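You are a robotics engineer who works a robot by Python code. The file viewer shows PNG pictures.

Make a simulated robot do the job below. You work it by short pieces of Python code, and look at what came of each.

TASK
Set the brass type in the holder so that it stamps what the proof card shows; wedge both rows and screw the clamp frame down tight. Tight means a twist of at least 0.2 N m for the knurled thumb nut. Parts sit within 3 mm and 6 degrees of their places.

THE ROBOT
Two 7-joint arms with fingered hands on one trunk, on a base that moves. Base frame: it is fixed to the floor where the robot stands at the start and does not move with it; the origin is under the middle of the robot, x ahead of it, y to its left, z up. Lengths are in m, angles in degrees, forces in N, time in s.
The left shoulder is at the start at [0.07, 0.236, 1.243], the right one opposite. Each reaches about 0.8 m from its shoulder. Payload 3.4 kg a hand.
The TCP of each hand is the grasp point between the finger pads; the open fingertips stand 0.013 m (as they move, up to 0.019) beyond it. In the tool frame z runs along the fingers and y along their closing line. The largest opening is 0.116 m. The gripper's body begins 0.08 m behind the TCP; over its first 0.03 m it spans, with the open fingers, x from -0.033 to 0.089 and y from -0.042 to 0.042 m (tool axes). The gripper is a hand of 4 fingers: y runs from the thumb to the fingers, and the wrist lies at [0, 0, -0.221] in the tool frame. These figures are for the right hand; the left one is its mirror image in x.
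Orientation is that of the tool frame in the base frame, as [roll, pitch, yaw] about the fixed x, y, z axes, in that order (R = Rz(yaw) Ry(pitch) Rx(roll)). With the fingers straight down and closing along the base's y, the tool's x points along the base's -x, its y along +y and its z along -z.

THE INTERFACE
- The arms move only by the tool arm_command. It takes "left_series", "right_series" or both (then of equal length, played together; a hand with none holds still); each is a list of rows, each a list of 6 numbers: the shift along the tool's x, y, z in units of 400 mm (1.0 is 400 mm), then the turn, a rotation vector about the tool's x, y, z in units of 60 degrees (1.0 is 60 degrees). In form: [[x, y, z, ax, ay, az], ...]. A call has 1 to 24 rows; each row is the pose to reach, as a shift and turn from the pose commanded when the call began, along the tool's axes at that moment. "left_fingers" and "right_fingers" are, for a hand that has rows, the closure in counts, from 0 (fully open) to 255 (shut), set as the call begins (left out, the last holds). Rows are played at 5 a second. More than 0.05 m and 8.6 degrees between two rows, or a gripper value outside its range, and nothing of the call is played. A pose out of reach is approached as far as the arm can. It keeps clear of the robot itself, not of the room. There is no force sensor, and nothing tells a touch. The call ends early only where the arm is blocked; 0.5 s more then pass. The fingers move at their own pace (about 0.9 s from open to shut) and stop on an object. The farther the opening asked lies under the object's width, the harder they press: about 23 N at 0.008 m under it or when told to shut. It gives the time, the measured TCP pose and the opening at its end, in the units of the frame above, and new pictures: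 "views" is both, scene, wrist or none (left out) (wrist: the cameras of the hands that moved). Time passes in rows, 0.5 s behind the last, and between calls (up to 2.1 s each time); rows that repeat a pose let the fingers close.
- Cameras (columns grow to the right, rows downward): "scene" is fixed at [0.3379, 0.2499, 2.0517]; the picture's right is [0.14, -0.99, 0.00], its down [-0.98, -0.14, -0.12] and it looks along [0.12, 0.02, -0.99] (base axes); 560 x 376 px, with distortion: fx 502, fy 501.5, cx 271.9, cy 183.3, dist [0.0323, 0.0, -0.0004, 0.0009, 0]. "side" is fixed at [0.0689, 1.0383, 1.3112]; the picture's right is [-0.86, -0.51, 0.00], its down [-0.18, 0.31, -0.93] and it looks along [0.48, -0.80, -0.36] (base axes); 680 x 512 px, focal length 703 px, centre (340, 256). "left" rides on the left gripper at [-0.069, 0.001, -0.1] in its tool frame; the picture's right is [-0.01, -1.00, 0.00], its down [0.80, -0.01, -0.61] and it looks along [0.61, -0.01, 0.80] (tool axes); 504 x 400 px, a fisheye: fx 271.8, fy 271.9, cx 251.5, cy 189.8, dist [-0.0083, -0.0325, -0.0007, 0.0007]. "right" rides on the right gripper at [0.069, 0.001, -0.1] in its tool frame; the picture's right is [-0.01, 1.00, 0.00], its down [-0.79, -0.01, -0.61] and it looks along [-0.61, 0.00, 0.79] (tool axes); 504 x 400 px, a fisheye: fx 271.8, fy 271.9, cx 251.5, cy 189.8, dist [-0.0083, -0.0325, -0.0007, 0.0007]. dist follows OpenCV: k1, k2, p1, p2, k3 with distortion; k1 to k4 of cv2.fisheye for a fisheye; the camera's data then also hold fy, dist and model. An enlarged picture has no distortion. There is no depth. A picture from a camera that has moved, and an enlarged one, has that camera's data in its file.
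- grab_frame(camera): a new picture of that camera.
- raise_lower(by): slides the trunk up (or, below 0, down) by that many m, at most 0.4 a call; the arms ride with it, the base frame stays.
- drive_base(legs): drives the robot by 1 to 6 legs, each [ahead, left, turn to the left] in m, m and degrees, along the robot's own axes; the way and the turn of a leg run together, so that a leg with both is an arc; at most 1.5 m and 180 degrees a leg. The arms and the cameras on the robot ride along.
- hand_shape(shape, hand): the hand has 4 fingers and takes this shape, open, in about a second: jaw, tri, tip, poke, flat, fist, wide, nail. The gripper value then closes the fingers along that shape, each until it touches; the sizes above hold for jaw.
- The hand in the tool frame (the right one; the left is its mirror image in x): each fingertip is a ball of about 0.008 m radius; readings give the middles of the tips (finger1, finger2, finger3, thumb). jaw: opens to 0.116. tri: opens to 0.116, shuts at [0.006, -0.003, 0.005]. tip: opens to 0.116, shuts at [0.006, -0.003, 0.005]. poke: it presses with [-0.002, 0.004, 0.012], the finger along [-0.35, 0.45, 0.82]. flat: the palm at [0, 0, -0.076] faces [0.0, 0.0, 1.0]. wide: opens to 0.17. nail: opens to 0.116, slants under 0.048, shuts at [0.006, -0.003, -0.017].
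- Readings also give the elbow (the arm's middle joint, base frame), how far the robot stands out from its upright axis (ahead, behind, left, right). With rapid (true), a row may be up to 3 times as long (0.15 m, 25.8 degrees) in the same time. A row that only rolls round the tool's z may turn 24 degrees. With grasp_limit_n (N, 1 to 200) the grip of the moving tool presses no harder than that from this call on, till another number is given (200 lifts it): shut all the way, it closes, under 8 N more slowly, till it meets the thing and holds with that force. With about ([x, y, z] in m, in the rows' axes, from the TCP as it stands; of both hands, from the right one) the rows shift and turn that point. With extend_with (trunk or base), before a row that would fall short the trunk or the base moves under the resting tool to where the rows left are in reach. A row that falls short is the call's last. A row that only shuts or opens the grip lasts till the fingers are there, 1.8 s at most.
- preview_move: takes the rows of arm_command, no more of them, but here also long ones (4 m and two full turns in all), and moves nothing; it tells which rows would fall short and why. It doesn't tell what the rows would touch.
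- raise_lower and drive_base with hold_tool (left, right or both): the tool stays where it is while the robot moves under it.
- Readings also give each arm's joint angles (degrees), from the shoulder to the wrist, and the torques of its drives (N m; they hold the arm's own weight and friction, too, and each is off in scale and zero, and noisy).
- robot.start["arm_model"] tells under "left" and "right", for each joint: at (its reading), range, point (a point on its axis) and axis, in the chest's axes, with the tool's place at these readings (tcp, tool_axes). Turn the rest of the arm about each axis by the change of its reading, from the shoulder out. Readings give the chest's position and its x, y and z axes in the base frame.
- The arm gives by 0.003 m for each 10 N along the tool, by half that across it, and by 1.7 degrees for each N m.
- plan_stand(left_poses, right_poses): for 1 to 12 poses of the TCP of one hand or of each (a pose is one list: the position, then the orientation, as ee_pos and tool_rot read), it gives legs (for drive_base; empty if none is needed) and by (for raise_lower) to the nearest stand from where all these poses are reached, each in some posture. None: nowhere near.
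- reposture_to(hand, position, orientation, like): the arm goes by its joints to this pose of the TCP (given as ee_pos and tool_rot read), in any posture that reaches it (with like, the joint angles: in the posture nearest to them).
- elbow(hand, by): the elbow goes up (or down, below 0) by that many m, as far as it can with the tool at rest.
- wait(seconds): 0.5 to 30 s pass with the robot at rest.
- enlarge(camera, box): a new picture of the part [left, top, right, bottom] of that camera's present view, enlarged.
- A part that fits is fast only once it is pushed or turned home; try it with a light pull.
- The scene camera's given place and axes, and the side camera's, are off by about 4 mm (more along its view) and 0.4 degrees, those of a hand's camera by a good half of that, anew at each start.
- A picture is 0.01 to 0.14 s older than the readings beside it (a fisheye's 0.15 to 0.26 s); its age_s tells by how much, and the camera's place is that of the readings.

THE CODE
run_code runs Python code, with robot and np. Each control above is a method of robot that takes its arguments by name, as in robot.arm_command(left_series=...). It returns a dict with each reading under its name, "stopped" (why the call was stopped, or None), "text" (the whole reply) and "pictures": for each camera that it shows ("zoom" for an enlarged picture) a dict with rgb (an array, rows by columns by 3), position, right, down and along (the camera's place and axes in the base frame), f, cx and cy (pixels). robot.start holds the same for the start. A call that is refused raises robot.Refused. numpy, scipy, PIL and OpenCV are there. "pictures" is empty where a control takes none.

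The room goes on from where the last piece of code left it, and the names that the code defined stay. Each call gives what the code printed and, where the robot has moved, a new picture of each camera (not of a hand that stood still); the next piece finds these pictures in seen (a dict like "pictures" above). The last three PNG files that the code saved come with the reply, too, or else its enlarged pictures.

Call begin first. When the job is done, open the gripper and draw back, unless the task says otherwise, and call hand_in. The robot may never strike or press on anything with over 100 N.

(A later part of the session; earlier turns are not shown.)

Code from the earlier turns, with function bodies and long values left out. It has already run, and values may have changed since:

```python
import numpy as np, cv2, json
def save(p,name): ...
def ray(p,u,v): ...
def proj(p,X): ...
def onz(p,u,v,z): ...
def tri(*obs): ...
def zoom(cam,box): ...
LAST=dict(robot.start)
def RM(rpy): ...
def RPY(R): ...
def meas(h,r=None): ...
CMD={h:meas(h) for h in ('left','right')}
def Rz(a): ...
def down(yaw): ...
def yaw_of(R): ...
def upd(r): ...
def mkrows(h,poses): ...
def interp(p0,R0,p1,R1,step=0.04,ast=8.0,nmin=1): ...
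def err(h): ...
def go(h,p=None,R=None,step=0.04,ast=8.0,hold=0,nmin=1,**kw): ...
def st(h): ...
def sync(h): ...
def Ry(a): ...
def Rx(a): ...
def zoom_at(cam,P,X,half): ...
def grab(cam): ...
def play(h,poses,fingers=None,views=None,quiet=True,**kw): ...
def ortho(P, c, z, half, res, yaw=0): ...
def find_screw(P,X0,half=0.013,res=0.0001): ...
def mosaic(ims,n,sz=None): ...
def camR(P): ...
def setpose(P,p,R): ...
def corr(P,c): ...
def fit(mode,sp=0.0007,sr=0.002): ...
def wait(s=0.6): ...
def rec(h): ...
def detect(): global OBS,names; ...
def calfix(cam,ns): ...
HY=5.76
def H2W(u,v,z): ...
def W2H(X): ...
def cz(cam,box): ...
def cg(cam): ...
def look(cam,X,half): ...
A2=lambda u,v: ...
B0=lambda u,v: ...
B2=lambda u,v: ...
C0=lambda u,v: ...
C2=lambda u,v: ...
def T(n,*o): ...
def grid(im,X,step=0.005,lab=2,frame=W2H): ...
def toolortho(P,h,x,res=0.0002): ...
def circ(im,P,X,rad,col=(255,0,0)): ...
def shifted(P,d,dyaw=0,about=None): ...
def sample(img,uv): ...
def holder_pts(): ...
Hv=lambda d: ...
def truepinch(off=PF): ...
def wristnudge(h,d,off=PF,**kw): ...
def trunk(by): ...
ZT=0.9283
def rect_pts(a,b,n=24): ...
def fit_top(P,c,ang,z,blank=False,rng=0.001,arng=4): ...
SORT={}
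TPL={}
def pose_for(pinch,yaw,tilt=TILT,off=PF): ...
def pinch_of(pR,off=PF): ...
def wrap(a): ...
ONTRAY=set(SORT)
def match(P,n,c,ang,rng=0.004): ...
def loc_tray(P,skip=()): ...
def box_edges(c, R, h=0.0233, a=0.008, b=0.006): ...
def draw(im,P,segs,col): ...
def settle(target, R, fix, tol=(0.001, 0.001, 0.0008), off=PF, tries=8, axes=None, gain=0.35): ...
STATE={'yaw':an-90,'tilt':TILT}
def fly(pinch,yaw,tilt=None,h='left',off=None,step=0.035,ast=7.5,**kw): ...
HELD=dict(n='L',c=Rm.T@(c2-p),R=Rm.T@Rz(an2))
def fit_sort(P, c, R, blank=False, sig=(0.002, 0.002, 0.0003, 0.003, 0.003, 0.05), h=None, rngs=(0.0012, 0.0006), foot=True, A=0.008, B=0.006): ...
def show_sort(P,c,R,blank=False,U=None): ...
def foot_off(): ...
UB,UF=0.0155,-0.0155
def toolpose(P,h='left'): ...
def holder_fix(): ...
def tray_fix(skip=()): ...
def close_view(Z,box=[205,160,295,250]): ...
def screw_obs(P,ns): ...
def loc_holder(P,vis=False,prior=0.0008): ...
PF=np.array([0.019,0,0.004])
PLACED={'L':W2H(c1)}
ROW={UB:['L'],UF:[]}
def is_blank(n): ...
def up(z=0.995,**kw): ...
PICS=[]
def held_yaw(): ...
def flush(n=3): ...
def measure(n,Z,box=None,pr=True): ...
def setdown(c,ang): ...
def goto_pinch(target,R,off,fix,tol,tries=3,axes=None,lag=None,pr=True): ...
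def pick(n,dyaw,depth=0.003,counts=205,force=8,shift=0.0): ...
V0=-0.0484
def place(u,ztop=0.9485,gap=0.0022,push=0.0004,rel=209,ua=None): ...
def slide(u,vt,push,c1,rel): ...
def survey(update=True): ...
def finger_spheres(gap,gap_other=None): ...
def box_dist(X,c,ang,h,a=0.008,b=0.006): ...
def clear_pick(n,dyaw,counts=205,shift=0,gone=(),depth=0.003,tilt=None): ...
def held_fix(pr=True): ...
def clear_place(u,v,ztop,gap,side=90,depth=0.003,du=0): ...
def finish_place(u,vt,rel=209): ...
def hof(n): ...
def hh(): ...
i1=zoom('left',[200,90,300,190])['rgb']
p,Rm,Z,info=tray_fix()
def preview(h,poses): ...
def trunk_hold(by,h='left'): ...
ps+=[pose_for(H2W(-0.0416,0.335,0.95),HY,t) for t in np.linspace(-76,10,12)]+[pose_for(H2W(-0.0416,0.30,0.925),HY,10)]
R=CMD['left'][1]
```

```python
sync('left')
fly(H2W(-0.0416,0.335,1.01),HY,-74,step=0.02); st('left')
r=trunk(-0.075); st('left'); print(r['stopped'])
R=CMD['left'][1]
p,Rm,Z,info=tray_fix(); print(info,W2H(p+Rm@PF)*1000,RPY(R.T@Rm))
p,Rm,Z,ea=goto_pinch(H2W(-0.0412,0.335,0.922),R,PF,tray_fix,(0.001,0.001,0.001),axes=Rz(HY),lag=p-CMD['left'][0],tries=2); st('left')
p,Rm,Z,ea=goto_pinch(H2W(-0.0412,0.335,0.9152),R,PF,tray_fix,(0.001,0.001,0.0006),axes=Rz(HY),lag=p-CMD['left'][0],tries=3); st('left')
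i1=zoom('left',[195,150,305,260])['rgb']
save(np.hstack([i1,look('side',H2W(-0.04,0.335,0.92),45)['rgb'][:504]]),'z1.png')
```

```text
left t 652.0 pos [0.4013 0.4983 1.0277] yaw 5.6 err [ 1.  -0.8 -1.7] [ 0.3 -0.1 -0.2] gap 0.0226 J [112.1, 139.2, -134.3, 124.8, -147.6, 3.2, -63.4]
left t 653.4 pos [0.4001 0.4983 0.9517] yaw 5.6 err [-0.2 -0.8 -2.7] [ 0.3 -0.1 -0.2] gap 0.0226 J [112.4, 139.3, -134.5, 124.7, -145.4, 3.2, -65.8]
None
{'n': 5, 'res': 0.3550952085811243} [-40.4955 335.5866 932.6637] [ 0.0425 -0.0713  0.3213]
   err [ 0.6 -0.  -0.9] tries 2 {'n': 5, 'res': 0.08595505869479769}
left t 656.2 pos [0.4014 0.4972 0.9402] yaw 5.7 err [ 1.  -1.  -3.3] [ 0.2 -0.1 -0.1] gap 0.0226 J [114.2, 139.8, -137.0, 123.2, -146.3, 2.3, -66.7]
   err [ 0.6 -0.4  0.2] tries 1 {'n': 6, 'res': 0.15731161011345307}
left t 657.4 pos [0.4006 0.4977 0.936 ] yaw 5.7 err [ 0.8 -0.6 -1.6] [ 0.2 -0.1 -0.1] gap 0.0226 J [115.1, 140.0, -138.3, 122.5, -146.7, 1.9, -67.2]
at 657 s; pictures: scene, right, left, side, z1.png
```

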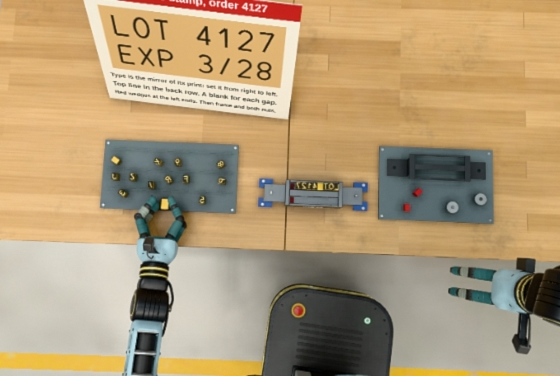

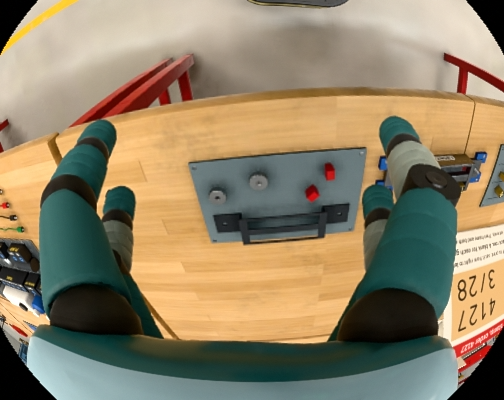

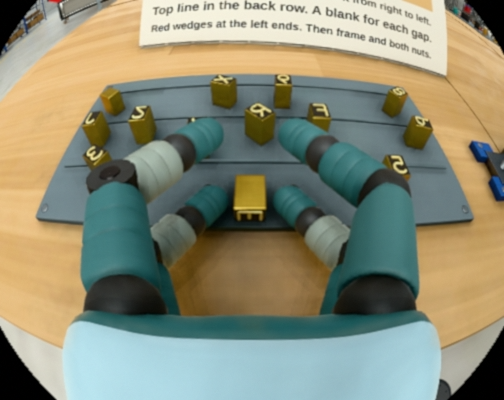

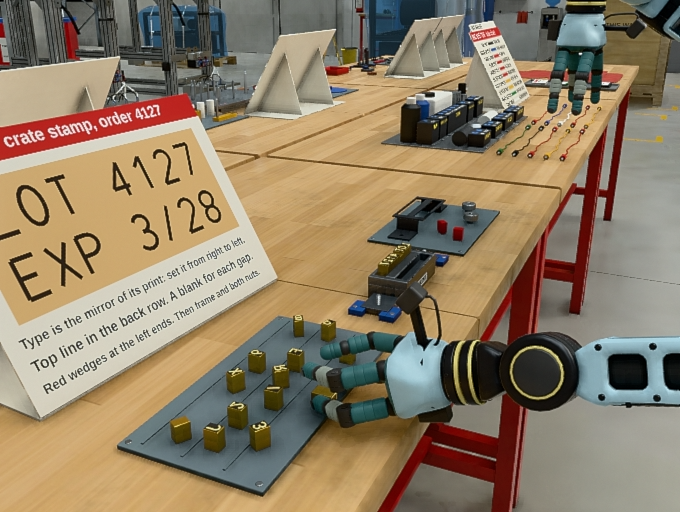

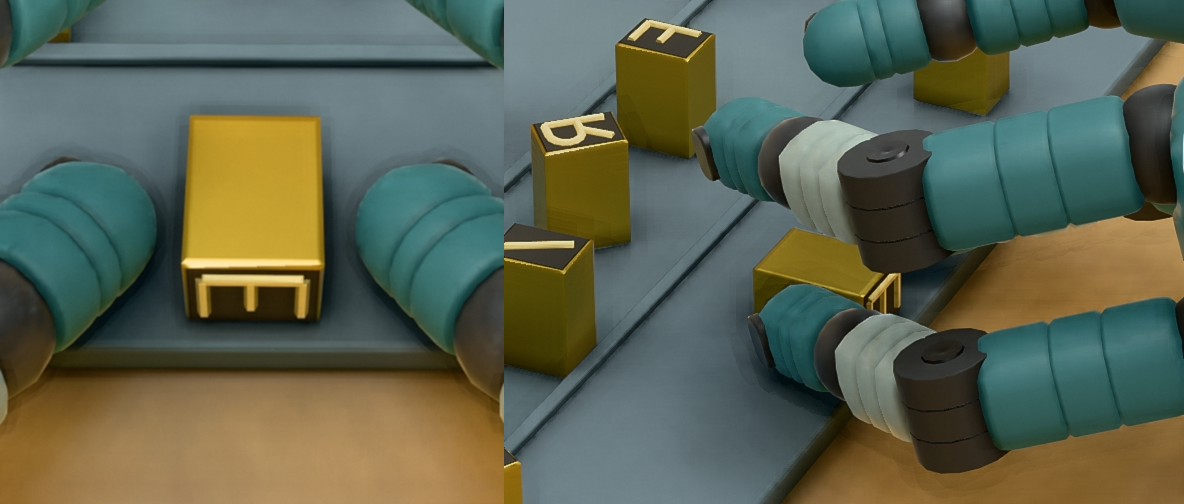

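```python
go('left',fingers=255,grasp_limit_n=10); p,Rm,Z,info=tray_fix(); print(LAST['left_fingertips'])
cE=H2W(-0.0461,0.335,0.912); RE=Rz(HY)@np.array([[0,1,0],[0,0,-1],[-1,0,0]]).T
HELD.update(n='E',c=Rm.T@(cE-p),R=Rm.T@RE)
r=trunk(0.045); wait()
b=cz('left',[205,160,295,250]); p,Rm=toolpose(b); i1=show_sort(b,p+Rm@HELD['c'],Rm@HELD['R'])
fly(H2W(-0.0412,0.335,0.98),HY,-45,ast=5); st('left')
r=trunk(0.06)
fly(H2W(-0.040,0.305,0.98),HY,10,ast=5); wait(); st('left')
b=cz('left',[205,160,295,250]); p,Rm=toolpose(b); i2=show_sort(b,p+Rm@HELD['c'],Rm@HELD['R'])
print(RPY(Rz(-HY-90)@Rm@HELD['R']))
save(np.hstack([i1,i2,look('side',p+Rm@PF,45)['rgb'][:504]]),'z1.png')
```

```text
[[-0.0188, 0.0071, 0.0037], [0.0186, 0.0132, 0.0044], [0.0192, -0.0131, 0.0046], [-0.0197, -0.0036, 0.0041]]
left t 662.9 pos [0.4102 0.4999 0.9932] yaw 5.3 err [ 0.4 -0.1 -3.1] [-0.2 -0.2 -0.5] gap 0.0023 J [87.6, 119.6, -104.6, 125.0, -114.7, 32.1, -67.9]
left t 667.5 pos [0.4243 0.4699 0.98  ] yaw 5.6 err [ 1.5 -1.3 -0.6] [ 0.1  0.1 -0.2] gap 0.0022 J [80.7, 75.3, -95.0, 84.8, -88.6, 85.5, -75.1]
[-5.8262 -0.1608  0.0107]
at 668 s; pictures: scene, right, left, side, z1.png
```

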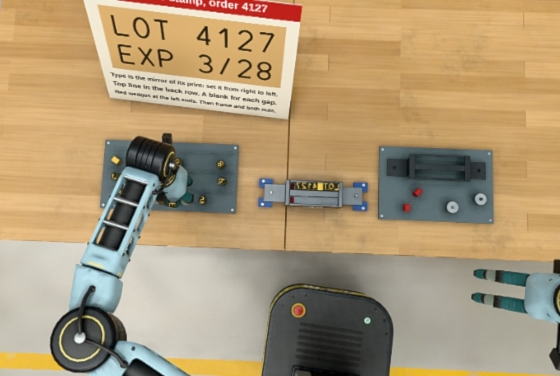

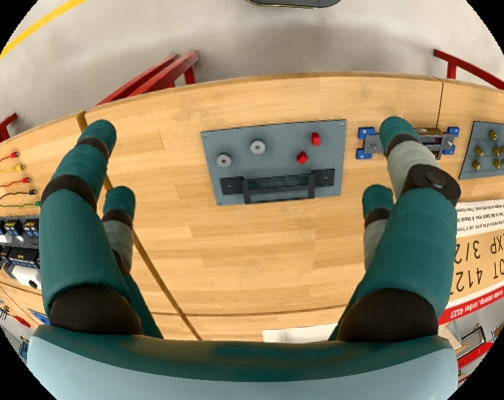

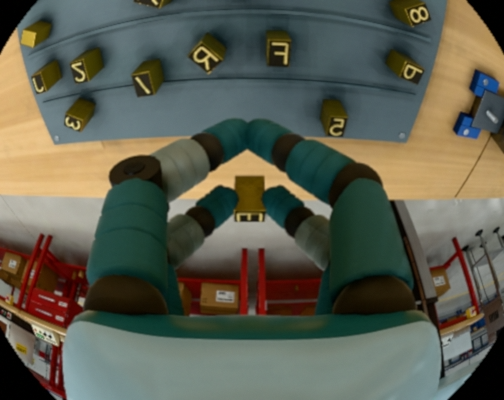

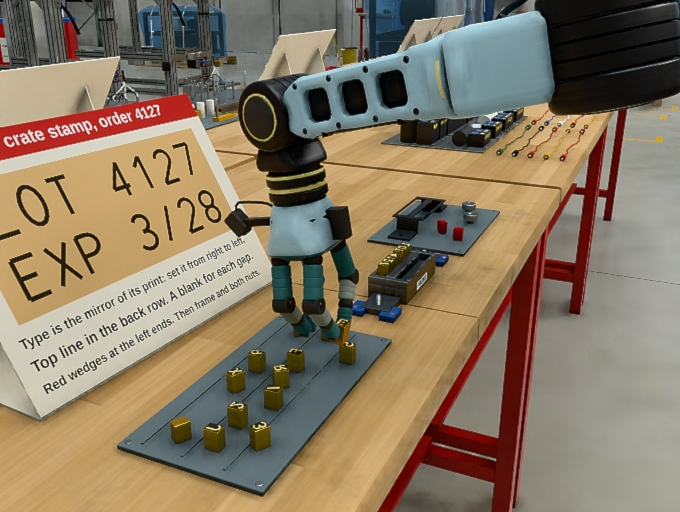

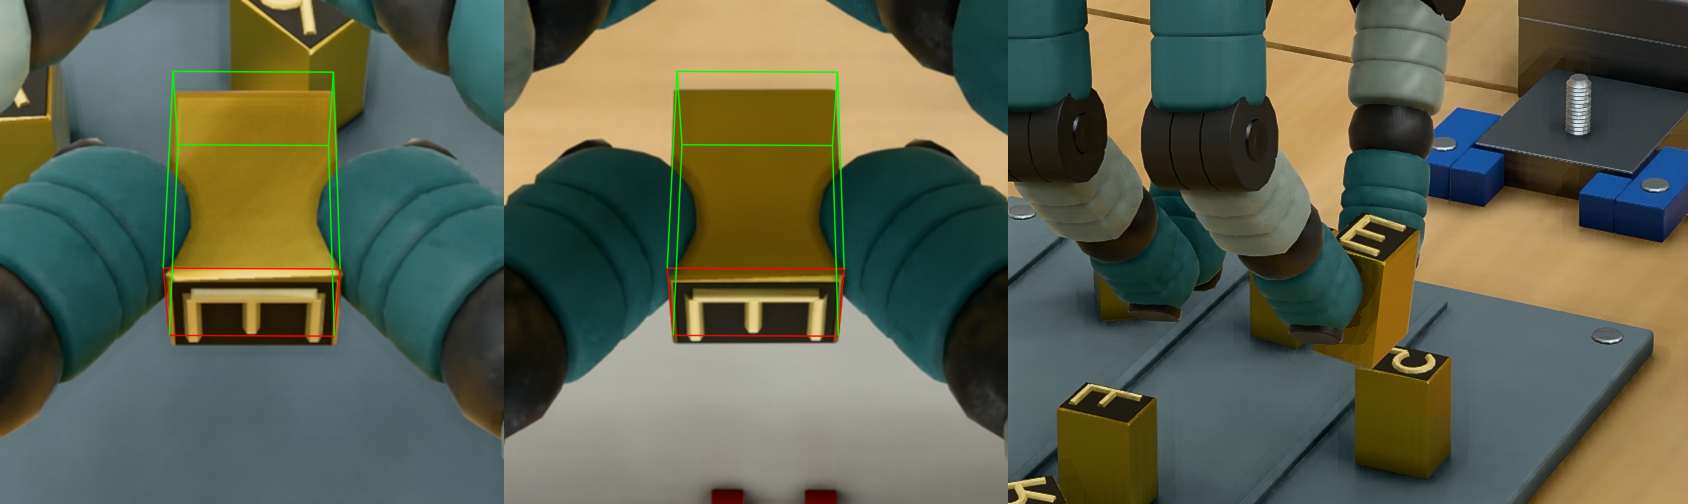

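```python
R=down(HY)@Ry(10.5)
fly(H2W(-0.039,0.300,0.945),HY,10.5,step=0.015)
p,Rm,Z,ea=goto_pinch(H2W(-0.039,0.300,0.930),R,PF,tray_fix,(0.002,0.002,0.002),axes=Rz(HY))
b=close_view(Z); c3,R3,inf,U=fit_sort(b,p+Rm@(HELD['c'])+Rz(HY)@[-0.001,0,0],Rm@HELD['R'],h=0.0223,sig=(0.001,0.002,0.001,0.08,0.005,0.02),rngs=(0.002,0.001,0.0006)); print(inf,RPY(Rz(-HY-90)@R3),W2H(c3)*1000)
def box_edges(c,R,h=0.0223,a=0.008,b=0.006):
    h={0.0233:0.0223,0.0215:0.0205}.get(h,h)
    v=np.array([[sx*a,sy*b,sz] for sz in (0,-h) for sx,sy in ((1,1),(1,-1),(-1,-1),(-1,1))])@R.T+c
    return [(v[i],v[(i+1)%4]) for i in range(4)],[(v[4+i],v[4+(i+1)%4]) for i in range(4)]+[(v[i],v[i+4]) for i in range(4)]
i1=show_sort(b,c3,R3,U=U); HELD.update(c=Rm.T@(c3-p),R=Rm.T@R3)
p,Rm,Z,ea=goto_pinch(H2W(-0.039,0.300,0.9283),R,HELD['c'],tray_fix,(0.003,0.003,0.0007),axes=Rz(HY),lag=p-CMD['left'][0],tries=2)
i2=zoom('left',[205,160,295,250])['rgb']
save(np.hstack([i1,i2,look('side',p+Rm@PF,40)['rgb'][:504]]),'z1.png')
```

```text
err [ 0.9 -0.2 -1. ] tries 2 {'n': 2, 'res': 0.0768835860913697}
{'n': 77, 'of': 98, 'dx': array([-0.05, -0.77,  0.9 ]), 'dr': array([-0.3, -0.5,  0.4])} [-5.8247 -0.4111  0.5931] [-42.1978 300.1691 935.1357]
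   err [-0.4  0.1  1.2] tries 2 {'n': 2, 'res': 0.13494636611022237}
at 673 s; pictures: scene, left, side, z1.png
```

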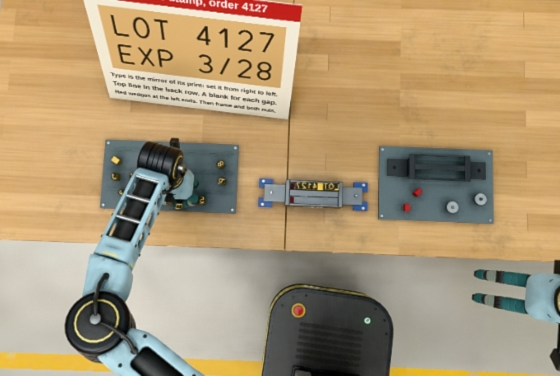

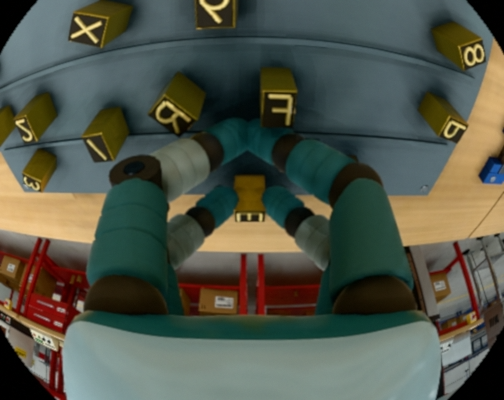

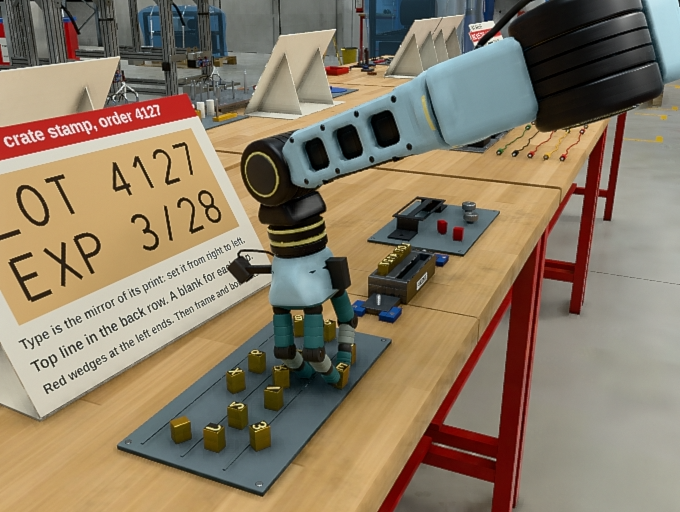

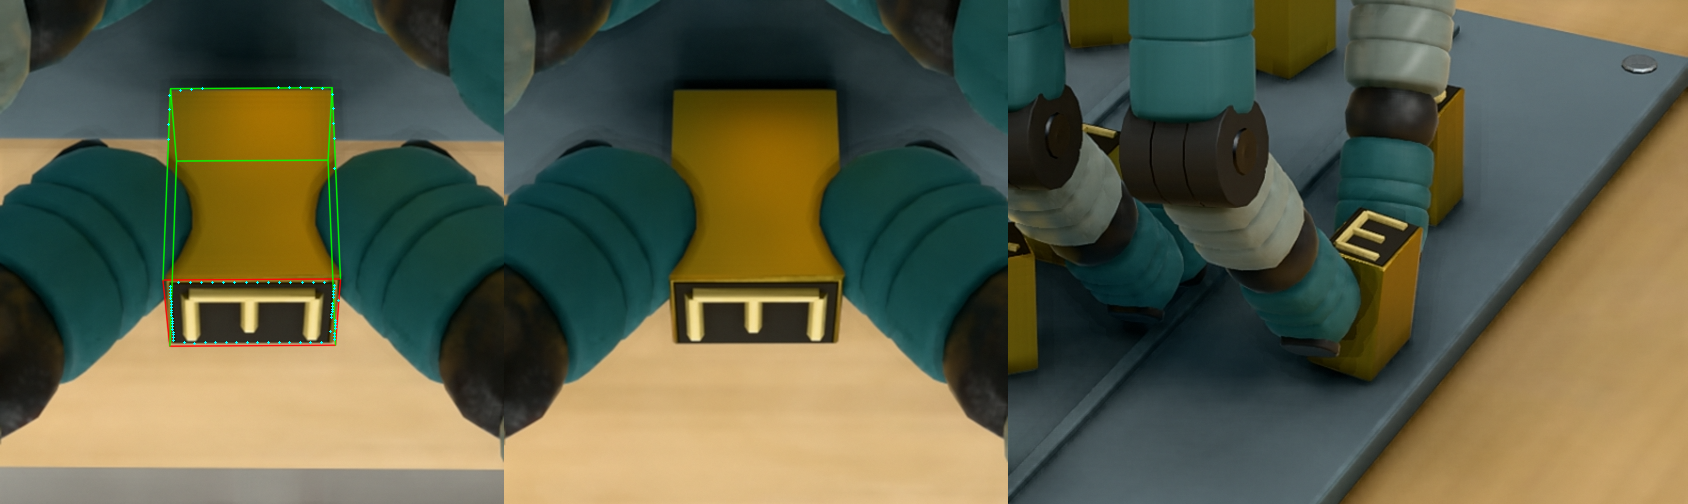

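```python
go('left',CMD['left'][0]+[0,0,-0.0006])
go('left',fingers=255,grasp_limit_n=2,hold=2); print(LAST['left_fingertips'])
go('left',CMD['left'][0]+Rz(HY)@[0.0016,0,-0.0002],nmin=3); wait()
i1=look('side',p+Rm@PF,40)['rgb'][:504]
go('left',fingers=208,hold=2); wait()
go('left',CMD['left'][0]+[0,0,0.04],step=0.008); wait()
i2=look('side',p+Rm@PF,40)['rgb'][:504]
save(np.hstack([i1,i2]),'z1.png')
```

```text
[[-0.0191, 0.0075, 0.0042], [0.0184, 0.0139, 0.004], [0.0187, -0.0138, 0.0044], [-0.0185, -0.0035, 0.0037]]
at 681 s; pictures: scene, left, side, z1.png
```

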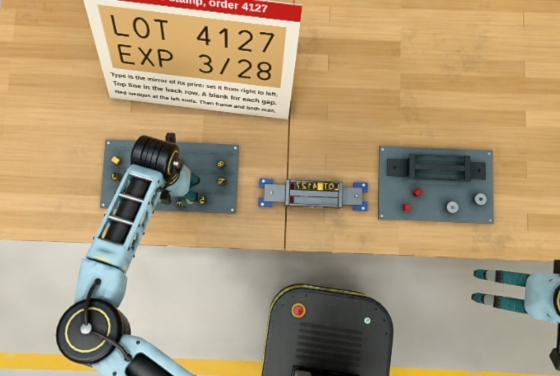

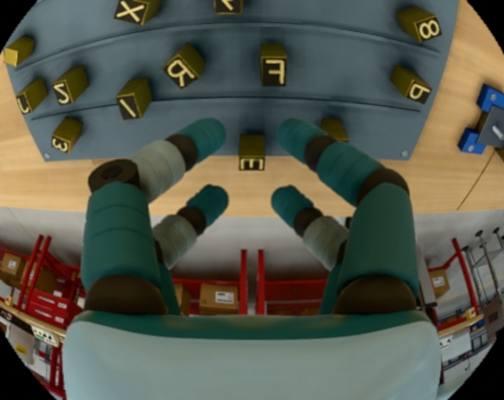

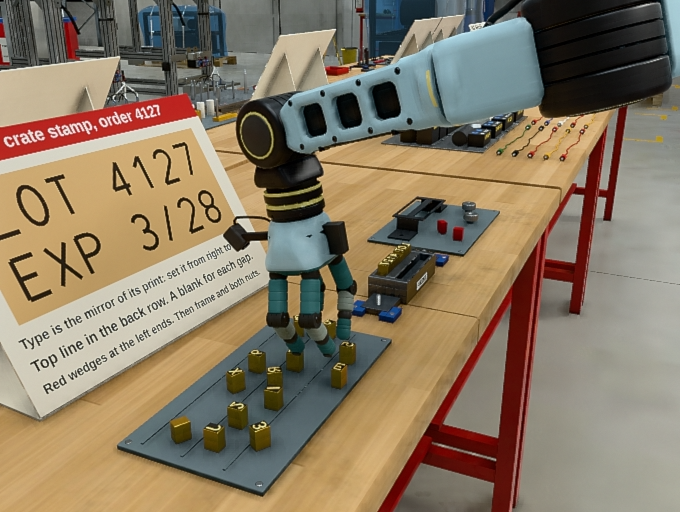

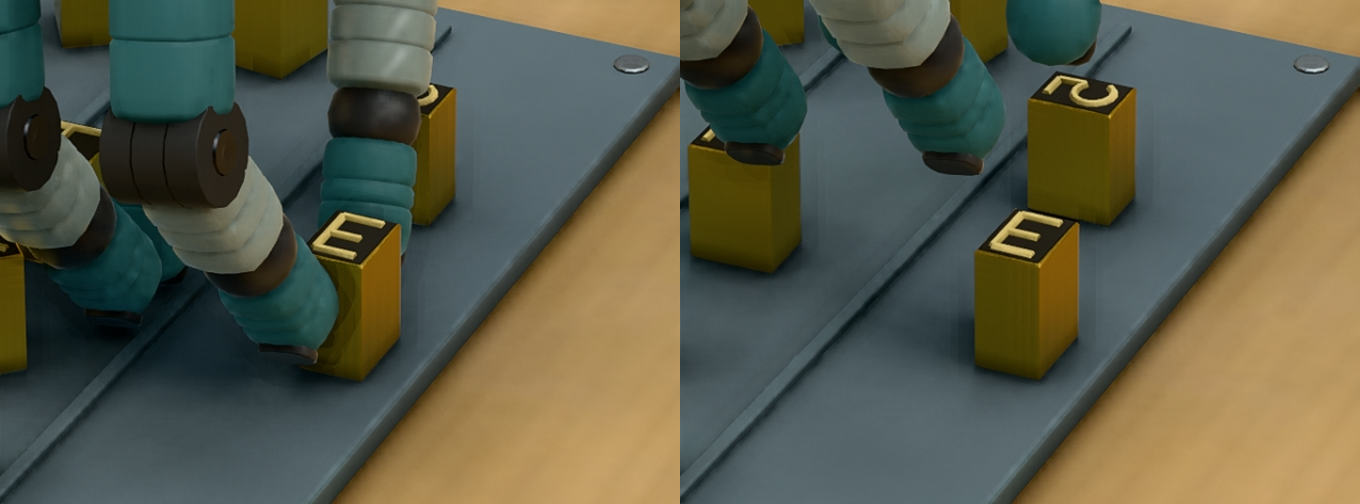

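```python
import inspect
def hof(n): return 0.0205 if is_blank(n) else 0.0225
_fit_old=fit_sort
def fit_sort(P,c,R,blank=False,sig=(0.002,0.002,0.0003,0.003,0.003,0.05),h=None,rngs=(0.0012,0.0006),foot=True,A=0.008,B=0.006):
    h=h or (0.0205 if blank else 0.0225)
    q=(np.array(P['position'])-c)@R
    if abs(q[0])>abs(q[1]):   # seen from the narrow side: swap axes; sig stays (along pinch, across, up, pivot, roll, yaw)
        c1,R1,inf,U=_fit_old(P,c,R@Rz(90),blank,sig,h,rngs,foot,B,A); return c1,R1@Rz(-90),inf,U
    return _fit_old(P,c,R,blank,sig,h,rngs,foot,A,B)
up(1.0); trunk_hold(1.345-LAST['chest position'][2])
TILT=-28
SORT['E']=[H2W(-0.0395,0.300,ZT),HY+90]; ONTRAY.add('E')
fly(H2W(-0.07,0.2,1.02),HY,TILT)
save(survey(),'z1.png')
gone=[]
for n in ['E','X','P','b1','3','/','2b']:
    print(n,[(dy,round(wrap(SORT[n][1]+dy-60)+60),clear_pick(n,dy,214,gone=gone)) for dy in (0,180)]); gone.append(n)
```

```text
None (array([ 0.3793, -0.3535, -1.6538]), array([ 0.0099, -0.0995, -0.16  ])) [0.002, 0.0007, 1.3428] [78.2, 72.3, -97.1, 81.2, -88.2, 81.2, -75.7] [0.1772, 0.4896, 1.3174]
moved/unseen: [('E', array([3.4, 0.1]), 0, 0.98), ('F', array([ 1.  , -0.04]), 4, 0.98), ('R', array([3.59, 5.62]), -12, 0.83)]
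E [(0, 96, [(16.5, 'F'), (23.4, 'R')]), (180, -84, [(9.2, '5'), (18.7, 'R')])]
X [(0, -110, [(6.4, '9'), (6.5, 'R')]), (180, 70, [(11.1, '/'), (17.4, 'R')])]
P [(0, 86, [(7.0, '8'), (20.4, '5')]), (180, -94, [(1.6, '8'), (17.7, '5')])]
b1 [(0, 66, [(-0.9, 'J'), (31.9, '3')]), (180, -114, [(5.7, 'J'), (11.1, '2b')])]
3 [(0, 64, [(3.9, '2b'), (6.4, 'J')]), (180, -116, [(1.7, '2b'), (15.6, 'J')])]
/ [(0, 10, [(8.1, 'R'), (11.2, '2b')]), (180, 190, [(2.6, 'R'), (5.3, '2b')])]
2b [(0, 187, [(3.1, 'J'), (35.3, 'R')]), (180, 7, [(3.1, 'J'), (34.4, 'R')])]
at 686 s; pictures: scene, right, left, side, z1.png
```

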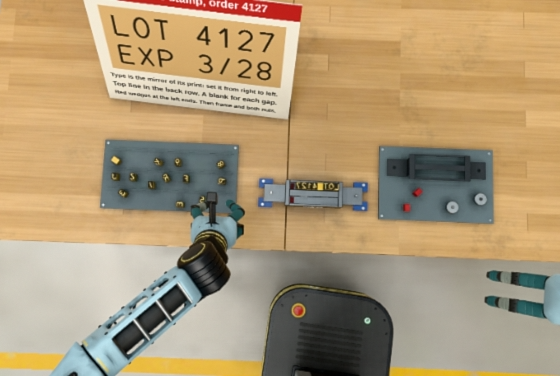

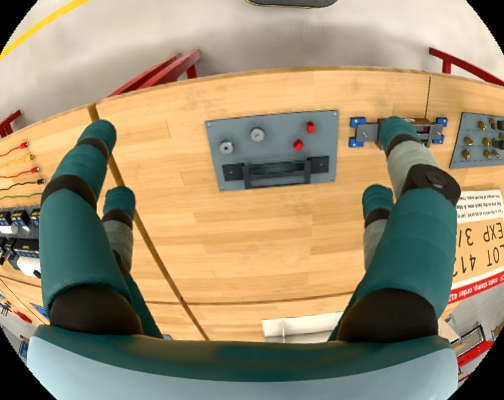

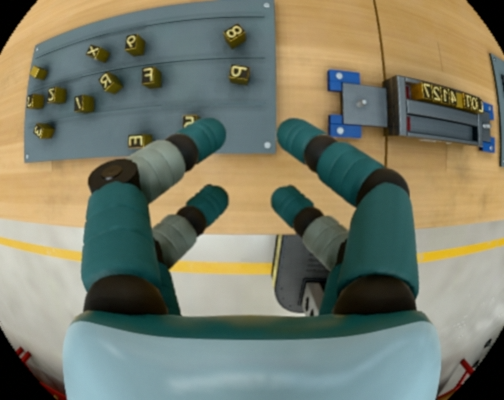

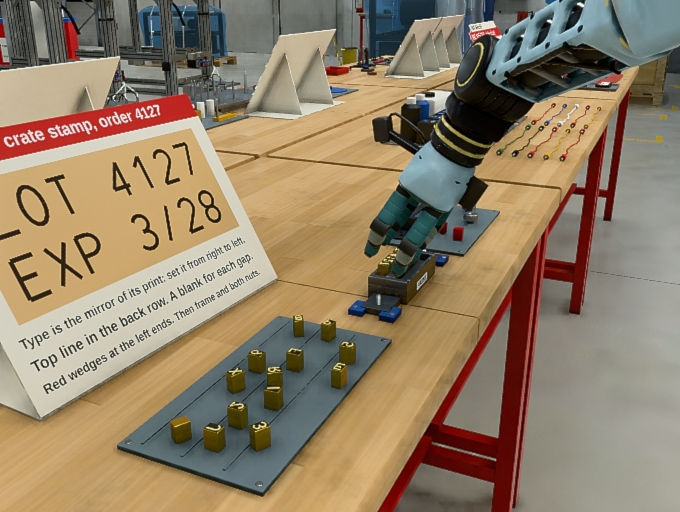

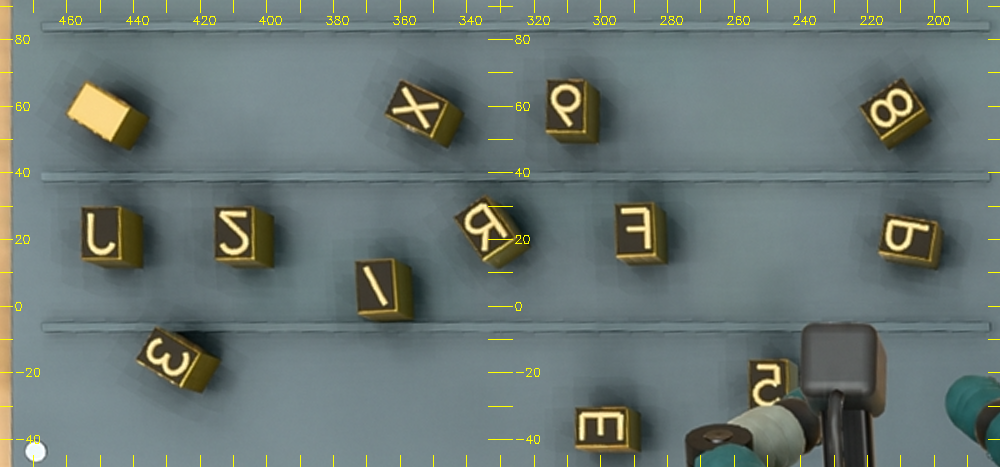

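```python
S1=cz('scene',[130,150,200,205])
c,an=SORT['R']; best=max(((match(S1,'R',c+Rz(HY)@[0.003,0.005,0],an+da,rng=0.004),da) for da in range(-24,8,2)),key=lambda t:t[0][1]); print(Hv(best[0][0]-c),best[0][1],best[1]); SORT['R']=[best[0][0],an+best[1]]
SORT['X'][1]+=180; TPL['X']=TPL['X'][::-1,::-1].copy()
def pick2(n,dyaw=0,depth=0.0033,counts=214,force=8,shift=0.0):
    c,an=SORT[n]; bl=is_blank(n)
    yaw=wrap(an+dyaw-60)+60; print('pick',n,'yaw',round(yaw,1),clear_pick(n,dyaw,counts,shift,depth=depth))
    up(); fly(np.r_[c[:2],0.995],yaw,TILT,fingers=counts)
    fly(c+[0,0,0.014],yaw,step=0.02)
    p,Rm,Z,info=tray_fix((n,)); b=close_view(Z)
    if not bl: c0,sc=match(b,n,np.r_[c[:2],0.9288],an,rng=0.004); c0[2]=c[2]
    else: c0,sc=c,1
    c1,R1,inf,U=fit_sort(b,c0,Rz(an),bl,sig=(0.002,0.002,0.0001,1e-5,1e-5,0.05),foot=bl,rngs=(0.002,0.001,0.0006) if bl else (0.0012,0.0006))
    an1=an+inf['dr'][2]; print('   seen',Hv(c1-c),'dang',inf['dr'][2],'ncc',round(sc,2),inf['n'],info['n'],'lag',Hv(p-CMD['left'][0]))
    if sc<0.8 or inf['n']<35 or np.linalg.norm(c1-c)>0.004: 
        PICS.append(show_sort(b,c1,R1,bl,U)); raise RuntimeError('sort not where expected')
    SORT[n]=[c1,an1]
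    yaw+=an1-an; R=down(yaw)@Ry(TILT); STATE['yaw']=yaw
    p,Rm,Z,ea=goto_pinch(c1-[0,0,depth]+R[:,1]*shift,R,PF,tray_fix,(0.0012,0.0009,0.0006),axes=Rz(yaw),lag=0.7*(p-CMD['left'][0]),tries=5)
    go('left',fingers=255,grasp_limit_n=force)
    p,Rm,Z,info=tray_fix((n,)); b=close_view(Z); ft=LAST['left_fingertips']; ym=(ft[1][1]+ft[2][1])/2
    c0=c1+Rm[:,1]*(ym-(Rm.T@(c1-p))[1])
    if not bl: c0,sc=match(b,n,np.r_[c0[:2],0.9288],an1,rng=0.003); c0[2]=c[2]
    c2,R2,inf,U=fit_sort(b,c0,Rz(an1),bl,sig=(0.0005,0.002,0.0001,0.01,0.003,0.05))
    HELD.update(n=n,c=Rm.T@(c2-p),R=Rm.T@R2); ONTRAY.discard(n)
    print('   gripped n',inf['n'],inf['dx'],inf['dr'],'ncc',round(sc,2),'tips mid',round(ym*1000,1),'c',(HELD['c']*1000).round(1))
    go('left',CMD['left'][0]+[0,0,0.03],step=0.008); wait(0.5)
    b=cz('left',[205,160,295,250]); p,Rm=toolpose(b)
    c3,R3,inf,U=fit_sort(b,p+Rm@HELD['c'],Rm@HELD['R'],bl,sig=(0.002,0.002,0.0003,0.03,0.01,0.05))
    print('   lifted n',inf['n'],inf['dx'],inf['dr']); PICS.append(show_sort(b,c3,R3,bl))
    if inf['n']<(20 if bl else 32) or np.abs(inf['dx']).max()>0.8 or abs(ym-HELD['c'][1])>0.0015: raise RuntimeError('grip doubtful')
    HELD.update(c=Rm.T@(c3-p),R=Rm.T@R3)
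    up()
def held_fix(pr=True,ft=False):
    p,Rm,Z,info=holder_fix(); b=close_view(Z); bl=HELD['n'][0]=='b'
    c0=p+Rm@HELD['c']; R0=Rm@HELD['R']
    c1,R1,inf,U=fit_sort(b,c0,R0,bl,sig=(0.001,0.002,0.0005,0.03 if ft else 1e-5,0.00001,0.05),rngs=(0.001,0.0006),foot=ft)
    f_=c1-R1[:,2]*hh()
    if pr: print('   foot',(W2H(f_)*1000).round(1),'top',(W2H(c1)*1000).round(1),'rpy',RPY(Rz(-HY)@R1).round(1),'inhand n',inf['n'],inf['dx'],'lag',Hv(p-CMD['left'][0]),info['n'],info['nend'])
    return p,Rm,b,c1,R1,inf
def lower_in(u,vi,ztop,ua=None):
    n=HELD['n']; bl=is_blank(n); h=hof(n); ua=u if ua is None else ua
    yaw=HY+held_yaw(); print('place',n,'yaw',round(yaw-HY,1),'in at',round(vi*1000,1))
    fly(H2W(ua,vi,0.995),yaw); R=CMD['left'][1]; off=foot_off()
    fly(H2W(ua,vi,0.974),yaw)
    p,Rm,Z,ea=goto_pinch(H2W(ua,vi,0.949),R,off,holder_fix,(0.001,0.001,0.002),axes=Rz(HY))
    p,Rm,Z,ea=goto_pinch(H2W(ua,vi,0.9365),R,off,holder_fix,(0.0003,0.001,0.001),axes=Rz(HY),lag=p-CMD['left'][0],tries=8)
    lag0=p-CMD['left'][0]; zf=ztop-h
    for z1 in [0.9315,0.926,zf]:
        zc=W2H(p+Rm@off)[2]
        go('left',CMD['left'][0]+[0,0,z1-zc],step=0.003)
        p,Rm,b,c1,R1,inf=held_fix()
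        if z1>zf and ((p-CMD['left'][0]-lag0)[2]>0.002 or abs(inf['dx'][1])>0.7 or c1[2]-h>z1+0.002):
            PICS.append(show_sort(b,c1,R1,bl)); raise RuntimeError('did not go in freely')
    PICS.append(show_sort(b,c1,R1,bl)); return c1
try:
    pick2('E'); c1=lower_in(UF,-0.026,0.9448)
finally: flush()
save(look('side',H2W(0,0,0.94),50),'z1.png')
```

```text
[4.06 5.76 0.  ] 0.9901224374771118 -8
pick E yaw 95.8 [(16.3, 'F'), (26.6, 'R')]
   seen [-0.05 -0.19 -0.12] dang 0.1 ncc 0.96 68 4 lag [ 1.17  0.83 -2.66]
   err [-0.1 -0.4  0.3] tries 2 {'n': 4, 'res': 0.1990287274473701}
   gripped n 44 [ 0.08  0.07 -0.03] [-0.3  0.  -0.8] ncc 0.95 tips mid 0.3 c [17.2  0.5  1.2]
   lifted n 43 [ 0.02  0.04 -0.12] [-0.4 -0.  -0.1]
place E yaw 0.5 in at -26.0
   err [-0.2  0.  -0.5] tries 2 {'n': 81.0, 'nend': 337.0}
   err [ 0.2  0.2 -0. ] tries 4 {'n': 80.0, 'nend': 237.0}
   foot [-17.  -26.4 932.6] top [-17.2 -26.6 955.1] rpy [ 0.5 -0.6  0.1] inhand n 43 [-0.05  0.14 -0.86] lag [-0.4   0.65 -1.4 ] 95.0 135.0
   foot [-16.1 -26.9 923.4] top [-16.3 -27.1 945.9] rpy [ 0.5 -0.6 -0. ] inhand n 43 [-0.06  0.16 -1.03] lag [ 0.47  0.16 -3.  ] 98.0 140.0
   foot [-15.9 -27.2 922.2] top [-16.1 -27.4 944.7] rpy [ 0.4 -0.6 -0. ] inhand n 43 [-0.06  0.07 -0.64] lag [ 0.58 -0.08 -2.42] 98.0 140.0
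at 712 s; pictures: scene, left, side, z0.png, z1.png
```

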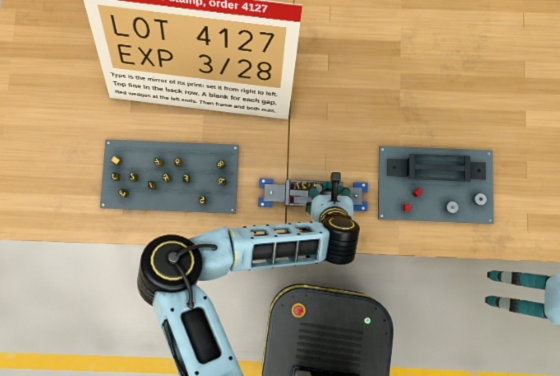

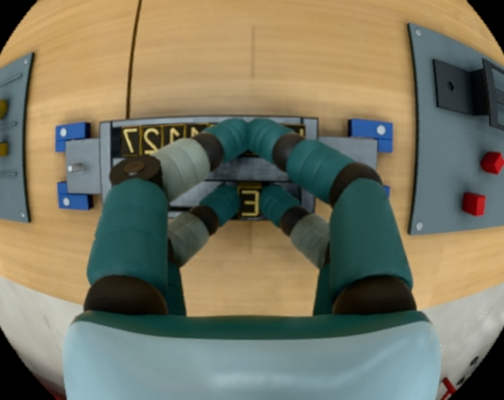

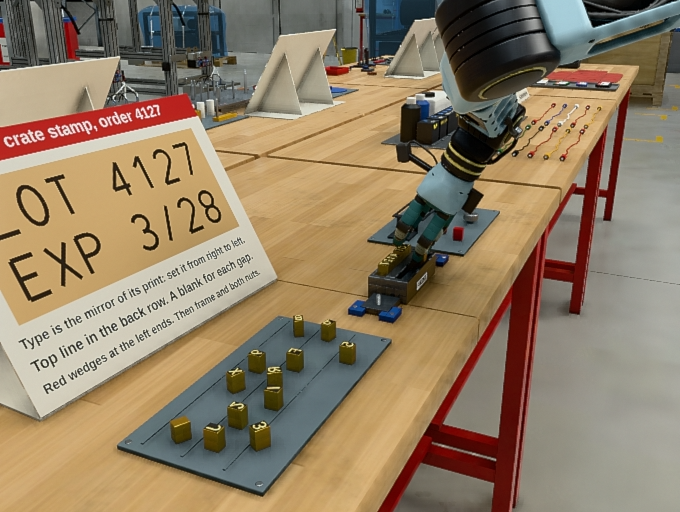

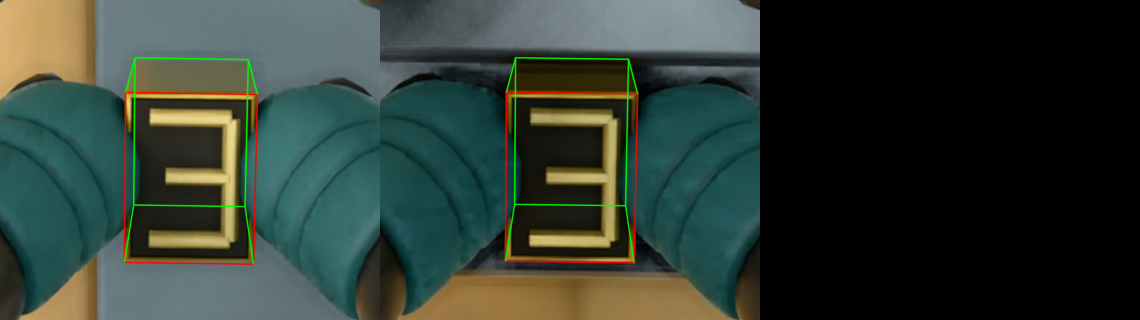

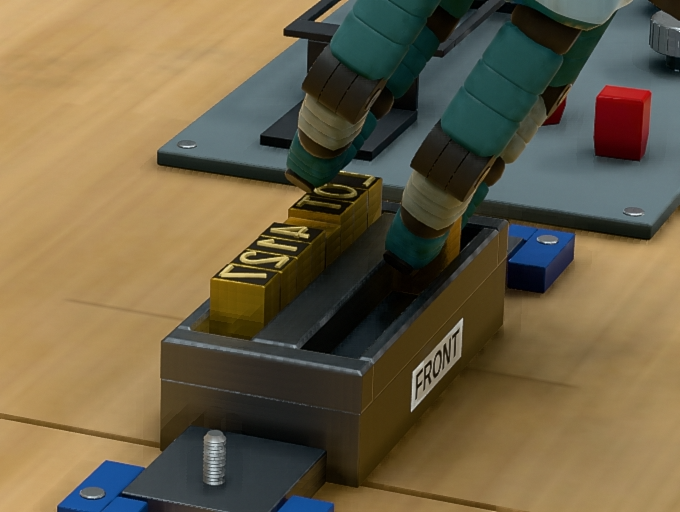

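```python
def release(u,c1,rel=216):
    n=HELD['n']
    go('left',fingers=255,grasp_limit_n=2,hold=1)
    go('left',fingers=rel,hold=1); wait(0.5)
    go('left',CMD['left'][0]+[0,0,0.026],step=0.007); p,Rm,Z,info=holder_fix()
    PLACED[n]=np.array([u,W2H(c1)[1],0.9223+hof(n)]); ROW[u].append(n)
    q,sc,inf=measure(n,Z)
    if sc>0.8 and inf['n']>(12 if is_blank(n) else 25): PLACED[n]=q
    else: PICS.append(zoom('left',[180,130,320,270])['rgb']); raise RuntimeError('check the sort')
def measure(n,Z,box=None,pr=True):
    q=PLACED[n]; c0=H2W(q[0],q[1],0.9223+hof(n)); bl=is_blank(n)
    uv=proj(cg('left'),c0)[0]; b=close_view(Z,[uv[0]-45,uv[1]-45,uv[0]+45,uv[1]+45])
    sc=1
    if not bl: c0,sc=match(b,n,c0+[0,0,0.0005],HY,rng=0.004); c0[2]-=0.0005
    c1,R1,inf,U=fit_sort(b,c0,Rz(HY),bl,sig=(0.002,0.002,0.00005,0.00001,0.00001,0.05),foot=False)
    if pr: print('   ',n,(W2H(c1)*1000).round(2),'yaw',inf['dr'][2],'n',inf['n'],'ncc',round(sc,2))
    return W2H(c1),sc,inf
PUSHC=145
def push_pose(roll=18,tilt=-35): return Rz(HY)@Rx(-roll)@Rz(-HY)@down(HY)@Ry(tilt)
def push_home(u,zb=0.939,over=0.0005):
    n=ROW[u][-1]; k=len(ROW[u])-1; vt=V0+0.012*k; R=push_pose(); Rback=CMD['left'][1]
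    vb=PLACED[n][1]+0.006+0.008+0.004
    OFF=np.array([0.019,0.033,0.005])
    q=pinch_of(CMD['left']); go('left',CMD['left'][0]+[0,0,max(0,0.975-q[2])],fingers=PUSHC)
    go('left',H2W(u,vb,0.968)-R@OFF,R,ast=6); wait(0.5)
    OFF=np.array([0.019,LAST['left_fingertips'][1][1],0.005]); 
    zb0=zb if vb<0.044 else 0.9438
    p,Rm,Z,ea=goto_pinch(H2W(u,vb,0.956),R,OFF,holder_fix,(0.001,0.001,0.002),axes=Rz(HY),tries=2)
    p,Rm,Z,ea=goto_pinch(H2W(u,vb,zb0),R,OFF,holder_fix,(0.001,0.0015,0.001),axes=Rz(HY),lag=p-CMD['left'][0],tries=2)
    lag=p-CMD['left'][0]; ve=vt+0.014+0.002
    vs=np.linspace(vb,ve,int(np.ceil((vb-ve)/0.002))+1)[1:]
    play('left',[(H2W(u,v,np.interp(v,[0.042,0.050],[zb,zb0]))-R@OFF-lag,R) for v in vs])
    for it in range(3):
        p,Rm,Z,info=holder_fix(); ball=W2H(p+Rm@OFF); PLACED[n][1]=ball[1]-0.014
        q,sc,inf=measure(n,Z); print('    ball',(ball*1000).round(1))
        ok=sc>0.75 and inf['n']>25 and not is_blank(n)
        cur=q[1] if ok else ball[1]-0.014
        if cur<vt+0.0003 or it==2: break
        go('left',CMD['left'][0]+Rz(HY)@[0,-(cur-vt)-over,0],step=0.001)
    PICS.append(zoom('left',[160,130,300,270])['rgb'])
    go('left',CMD['left'][0]+Rz(HY)@[0,0.003,0.001]); go('left',CMD['left'][0]+[0,0,0.03],step=0.01)
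    PLACED[n][1]=cur; p,Rm,Z,info=holder_fix()
    for m in ROW[u][-2:]:
        q,sc,inf=measure(m,Z)
        if sc>0.8 and inf['n']>25: PLACED[m]=q
    PICS.append(zoom('left',[140,90,340,290])['rgb'])
    go('left',*pose_for(H2W(u,vt,0.995),STATE['yaw'],STATE['tilt']))
try:
    release(UF,c1); push_home(UF)
finally: flush()
save(look('side',H2W(0,0,0.94),50),'z1.png')
```

```text
E [-15.75 -27.32 944.76] yaw -0.1 n 68 ncc 0.96
   err [ 1.   0.9 -1.7] tries 1 {'n': 100.0, 'nend': 26.0}
   err [-0.7 -0.6  0.2] tries 1 {'n': 106.0, 'nend': 26.0}
    E [-15.49 -46.37 944.8 ] yaw 0.7 n 68 ncc 0.96
    ball [-15.5 -33.1 939.6]
    E [-15.38 -48.48 944.79] yaw 0.8 n 68 ncc 0.95
    ball [-15.4 -35.2 939.2]
    E [-15.38 -48.53 944.79] yaw 1.0 n 68 ncc 0.97
at 729 s; pictures: scene, left, side, z0.png, z1.png
```

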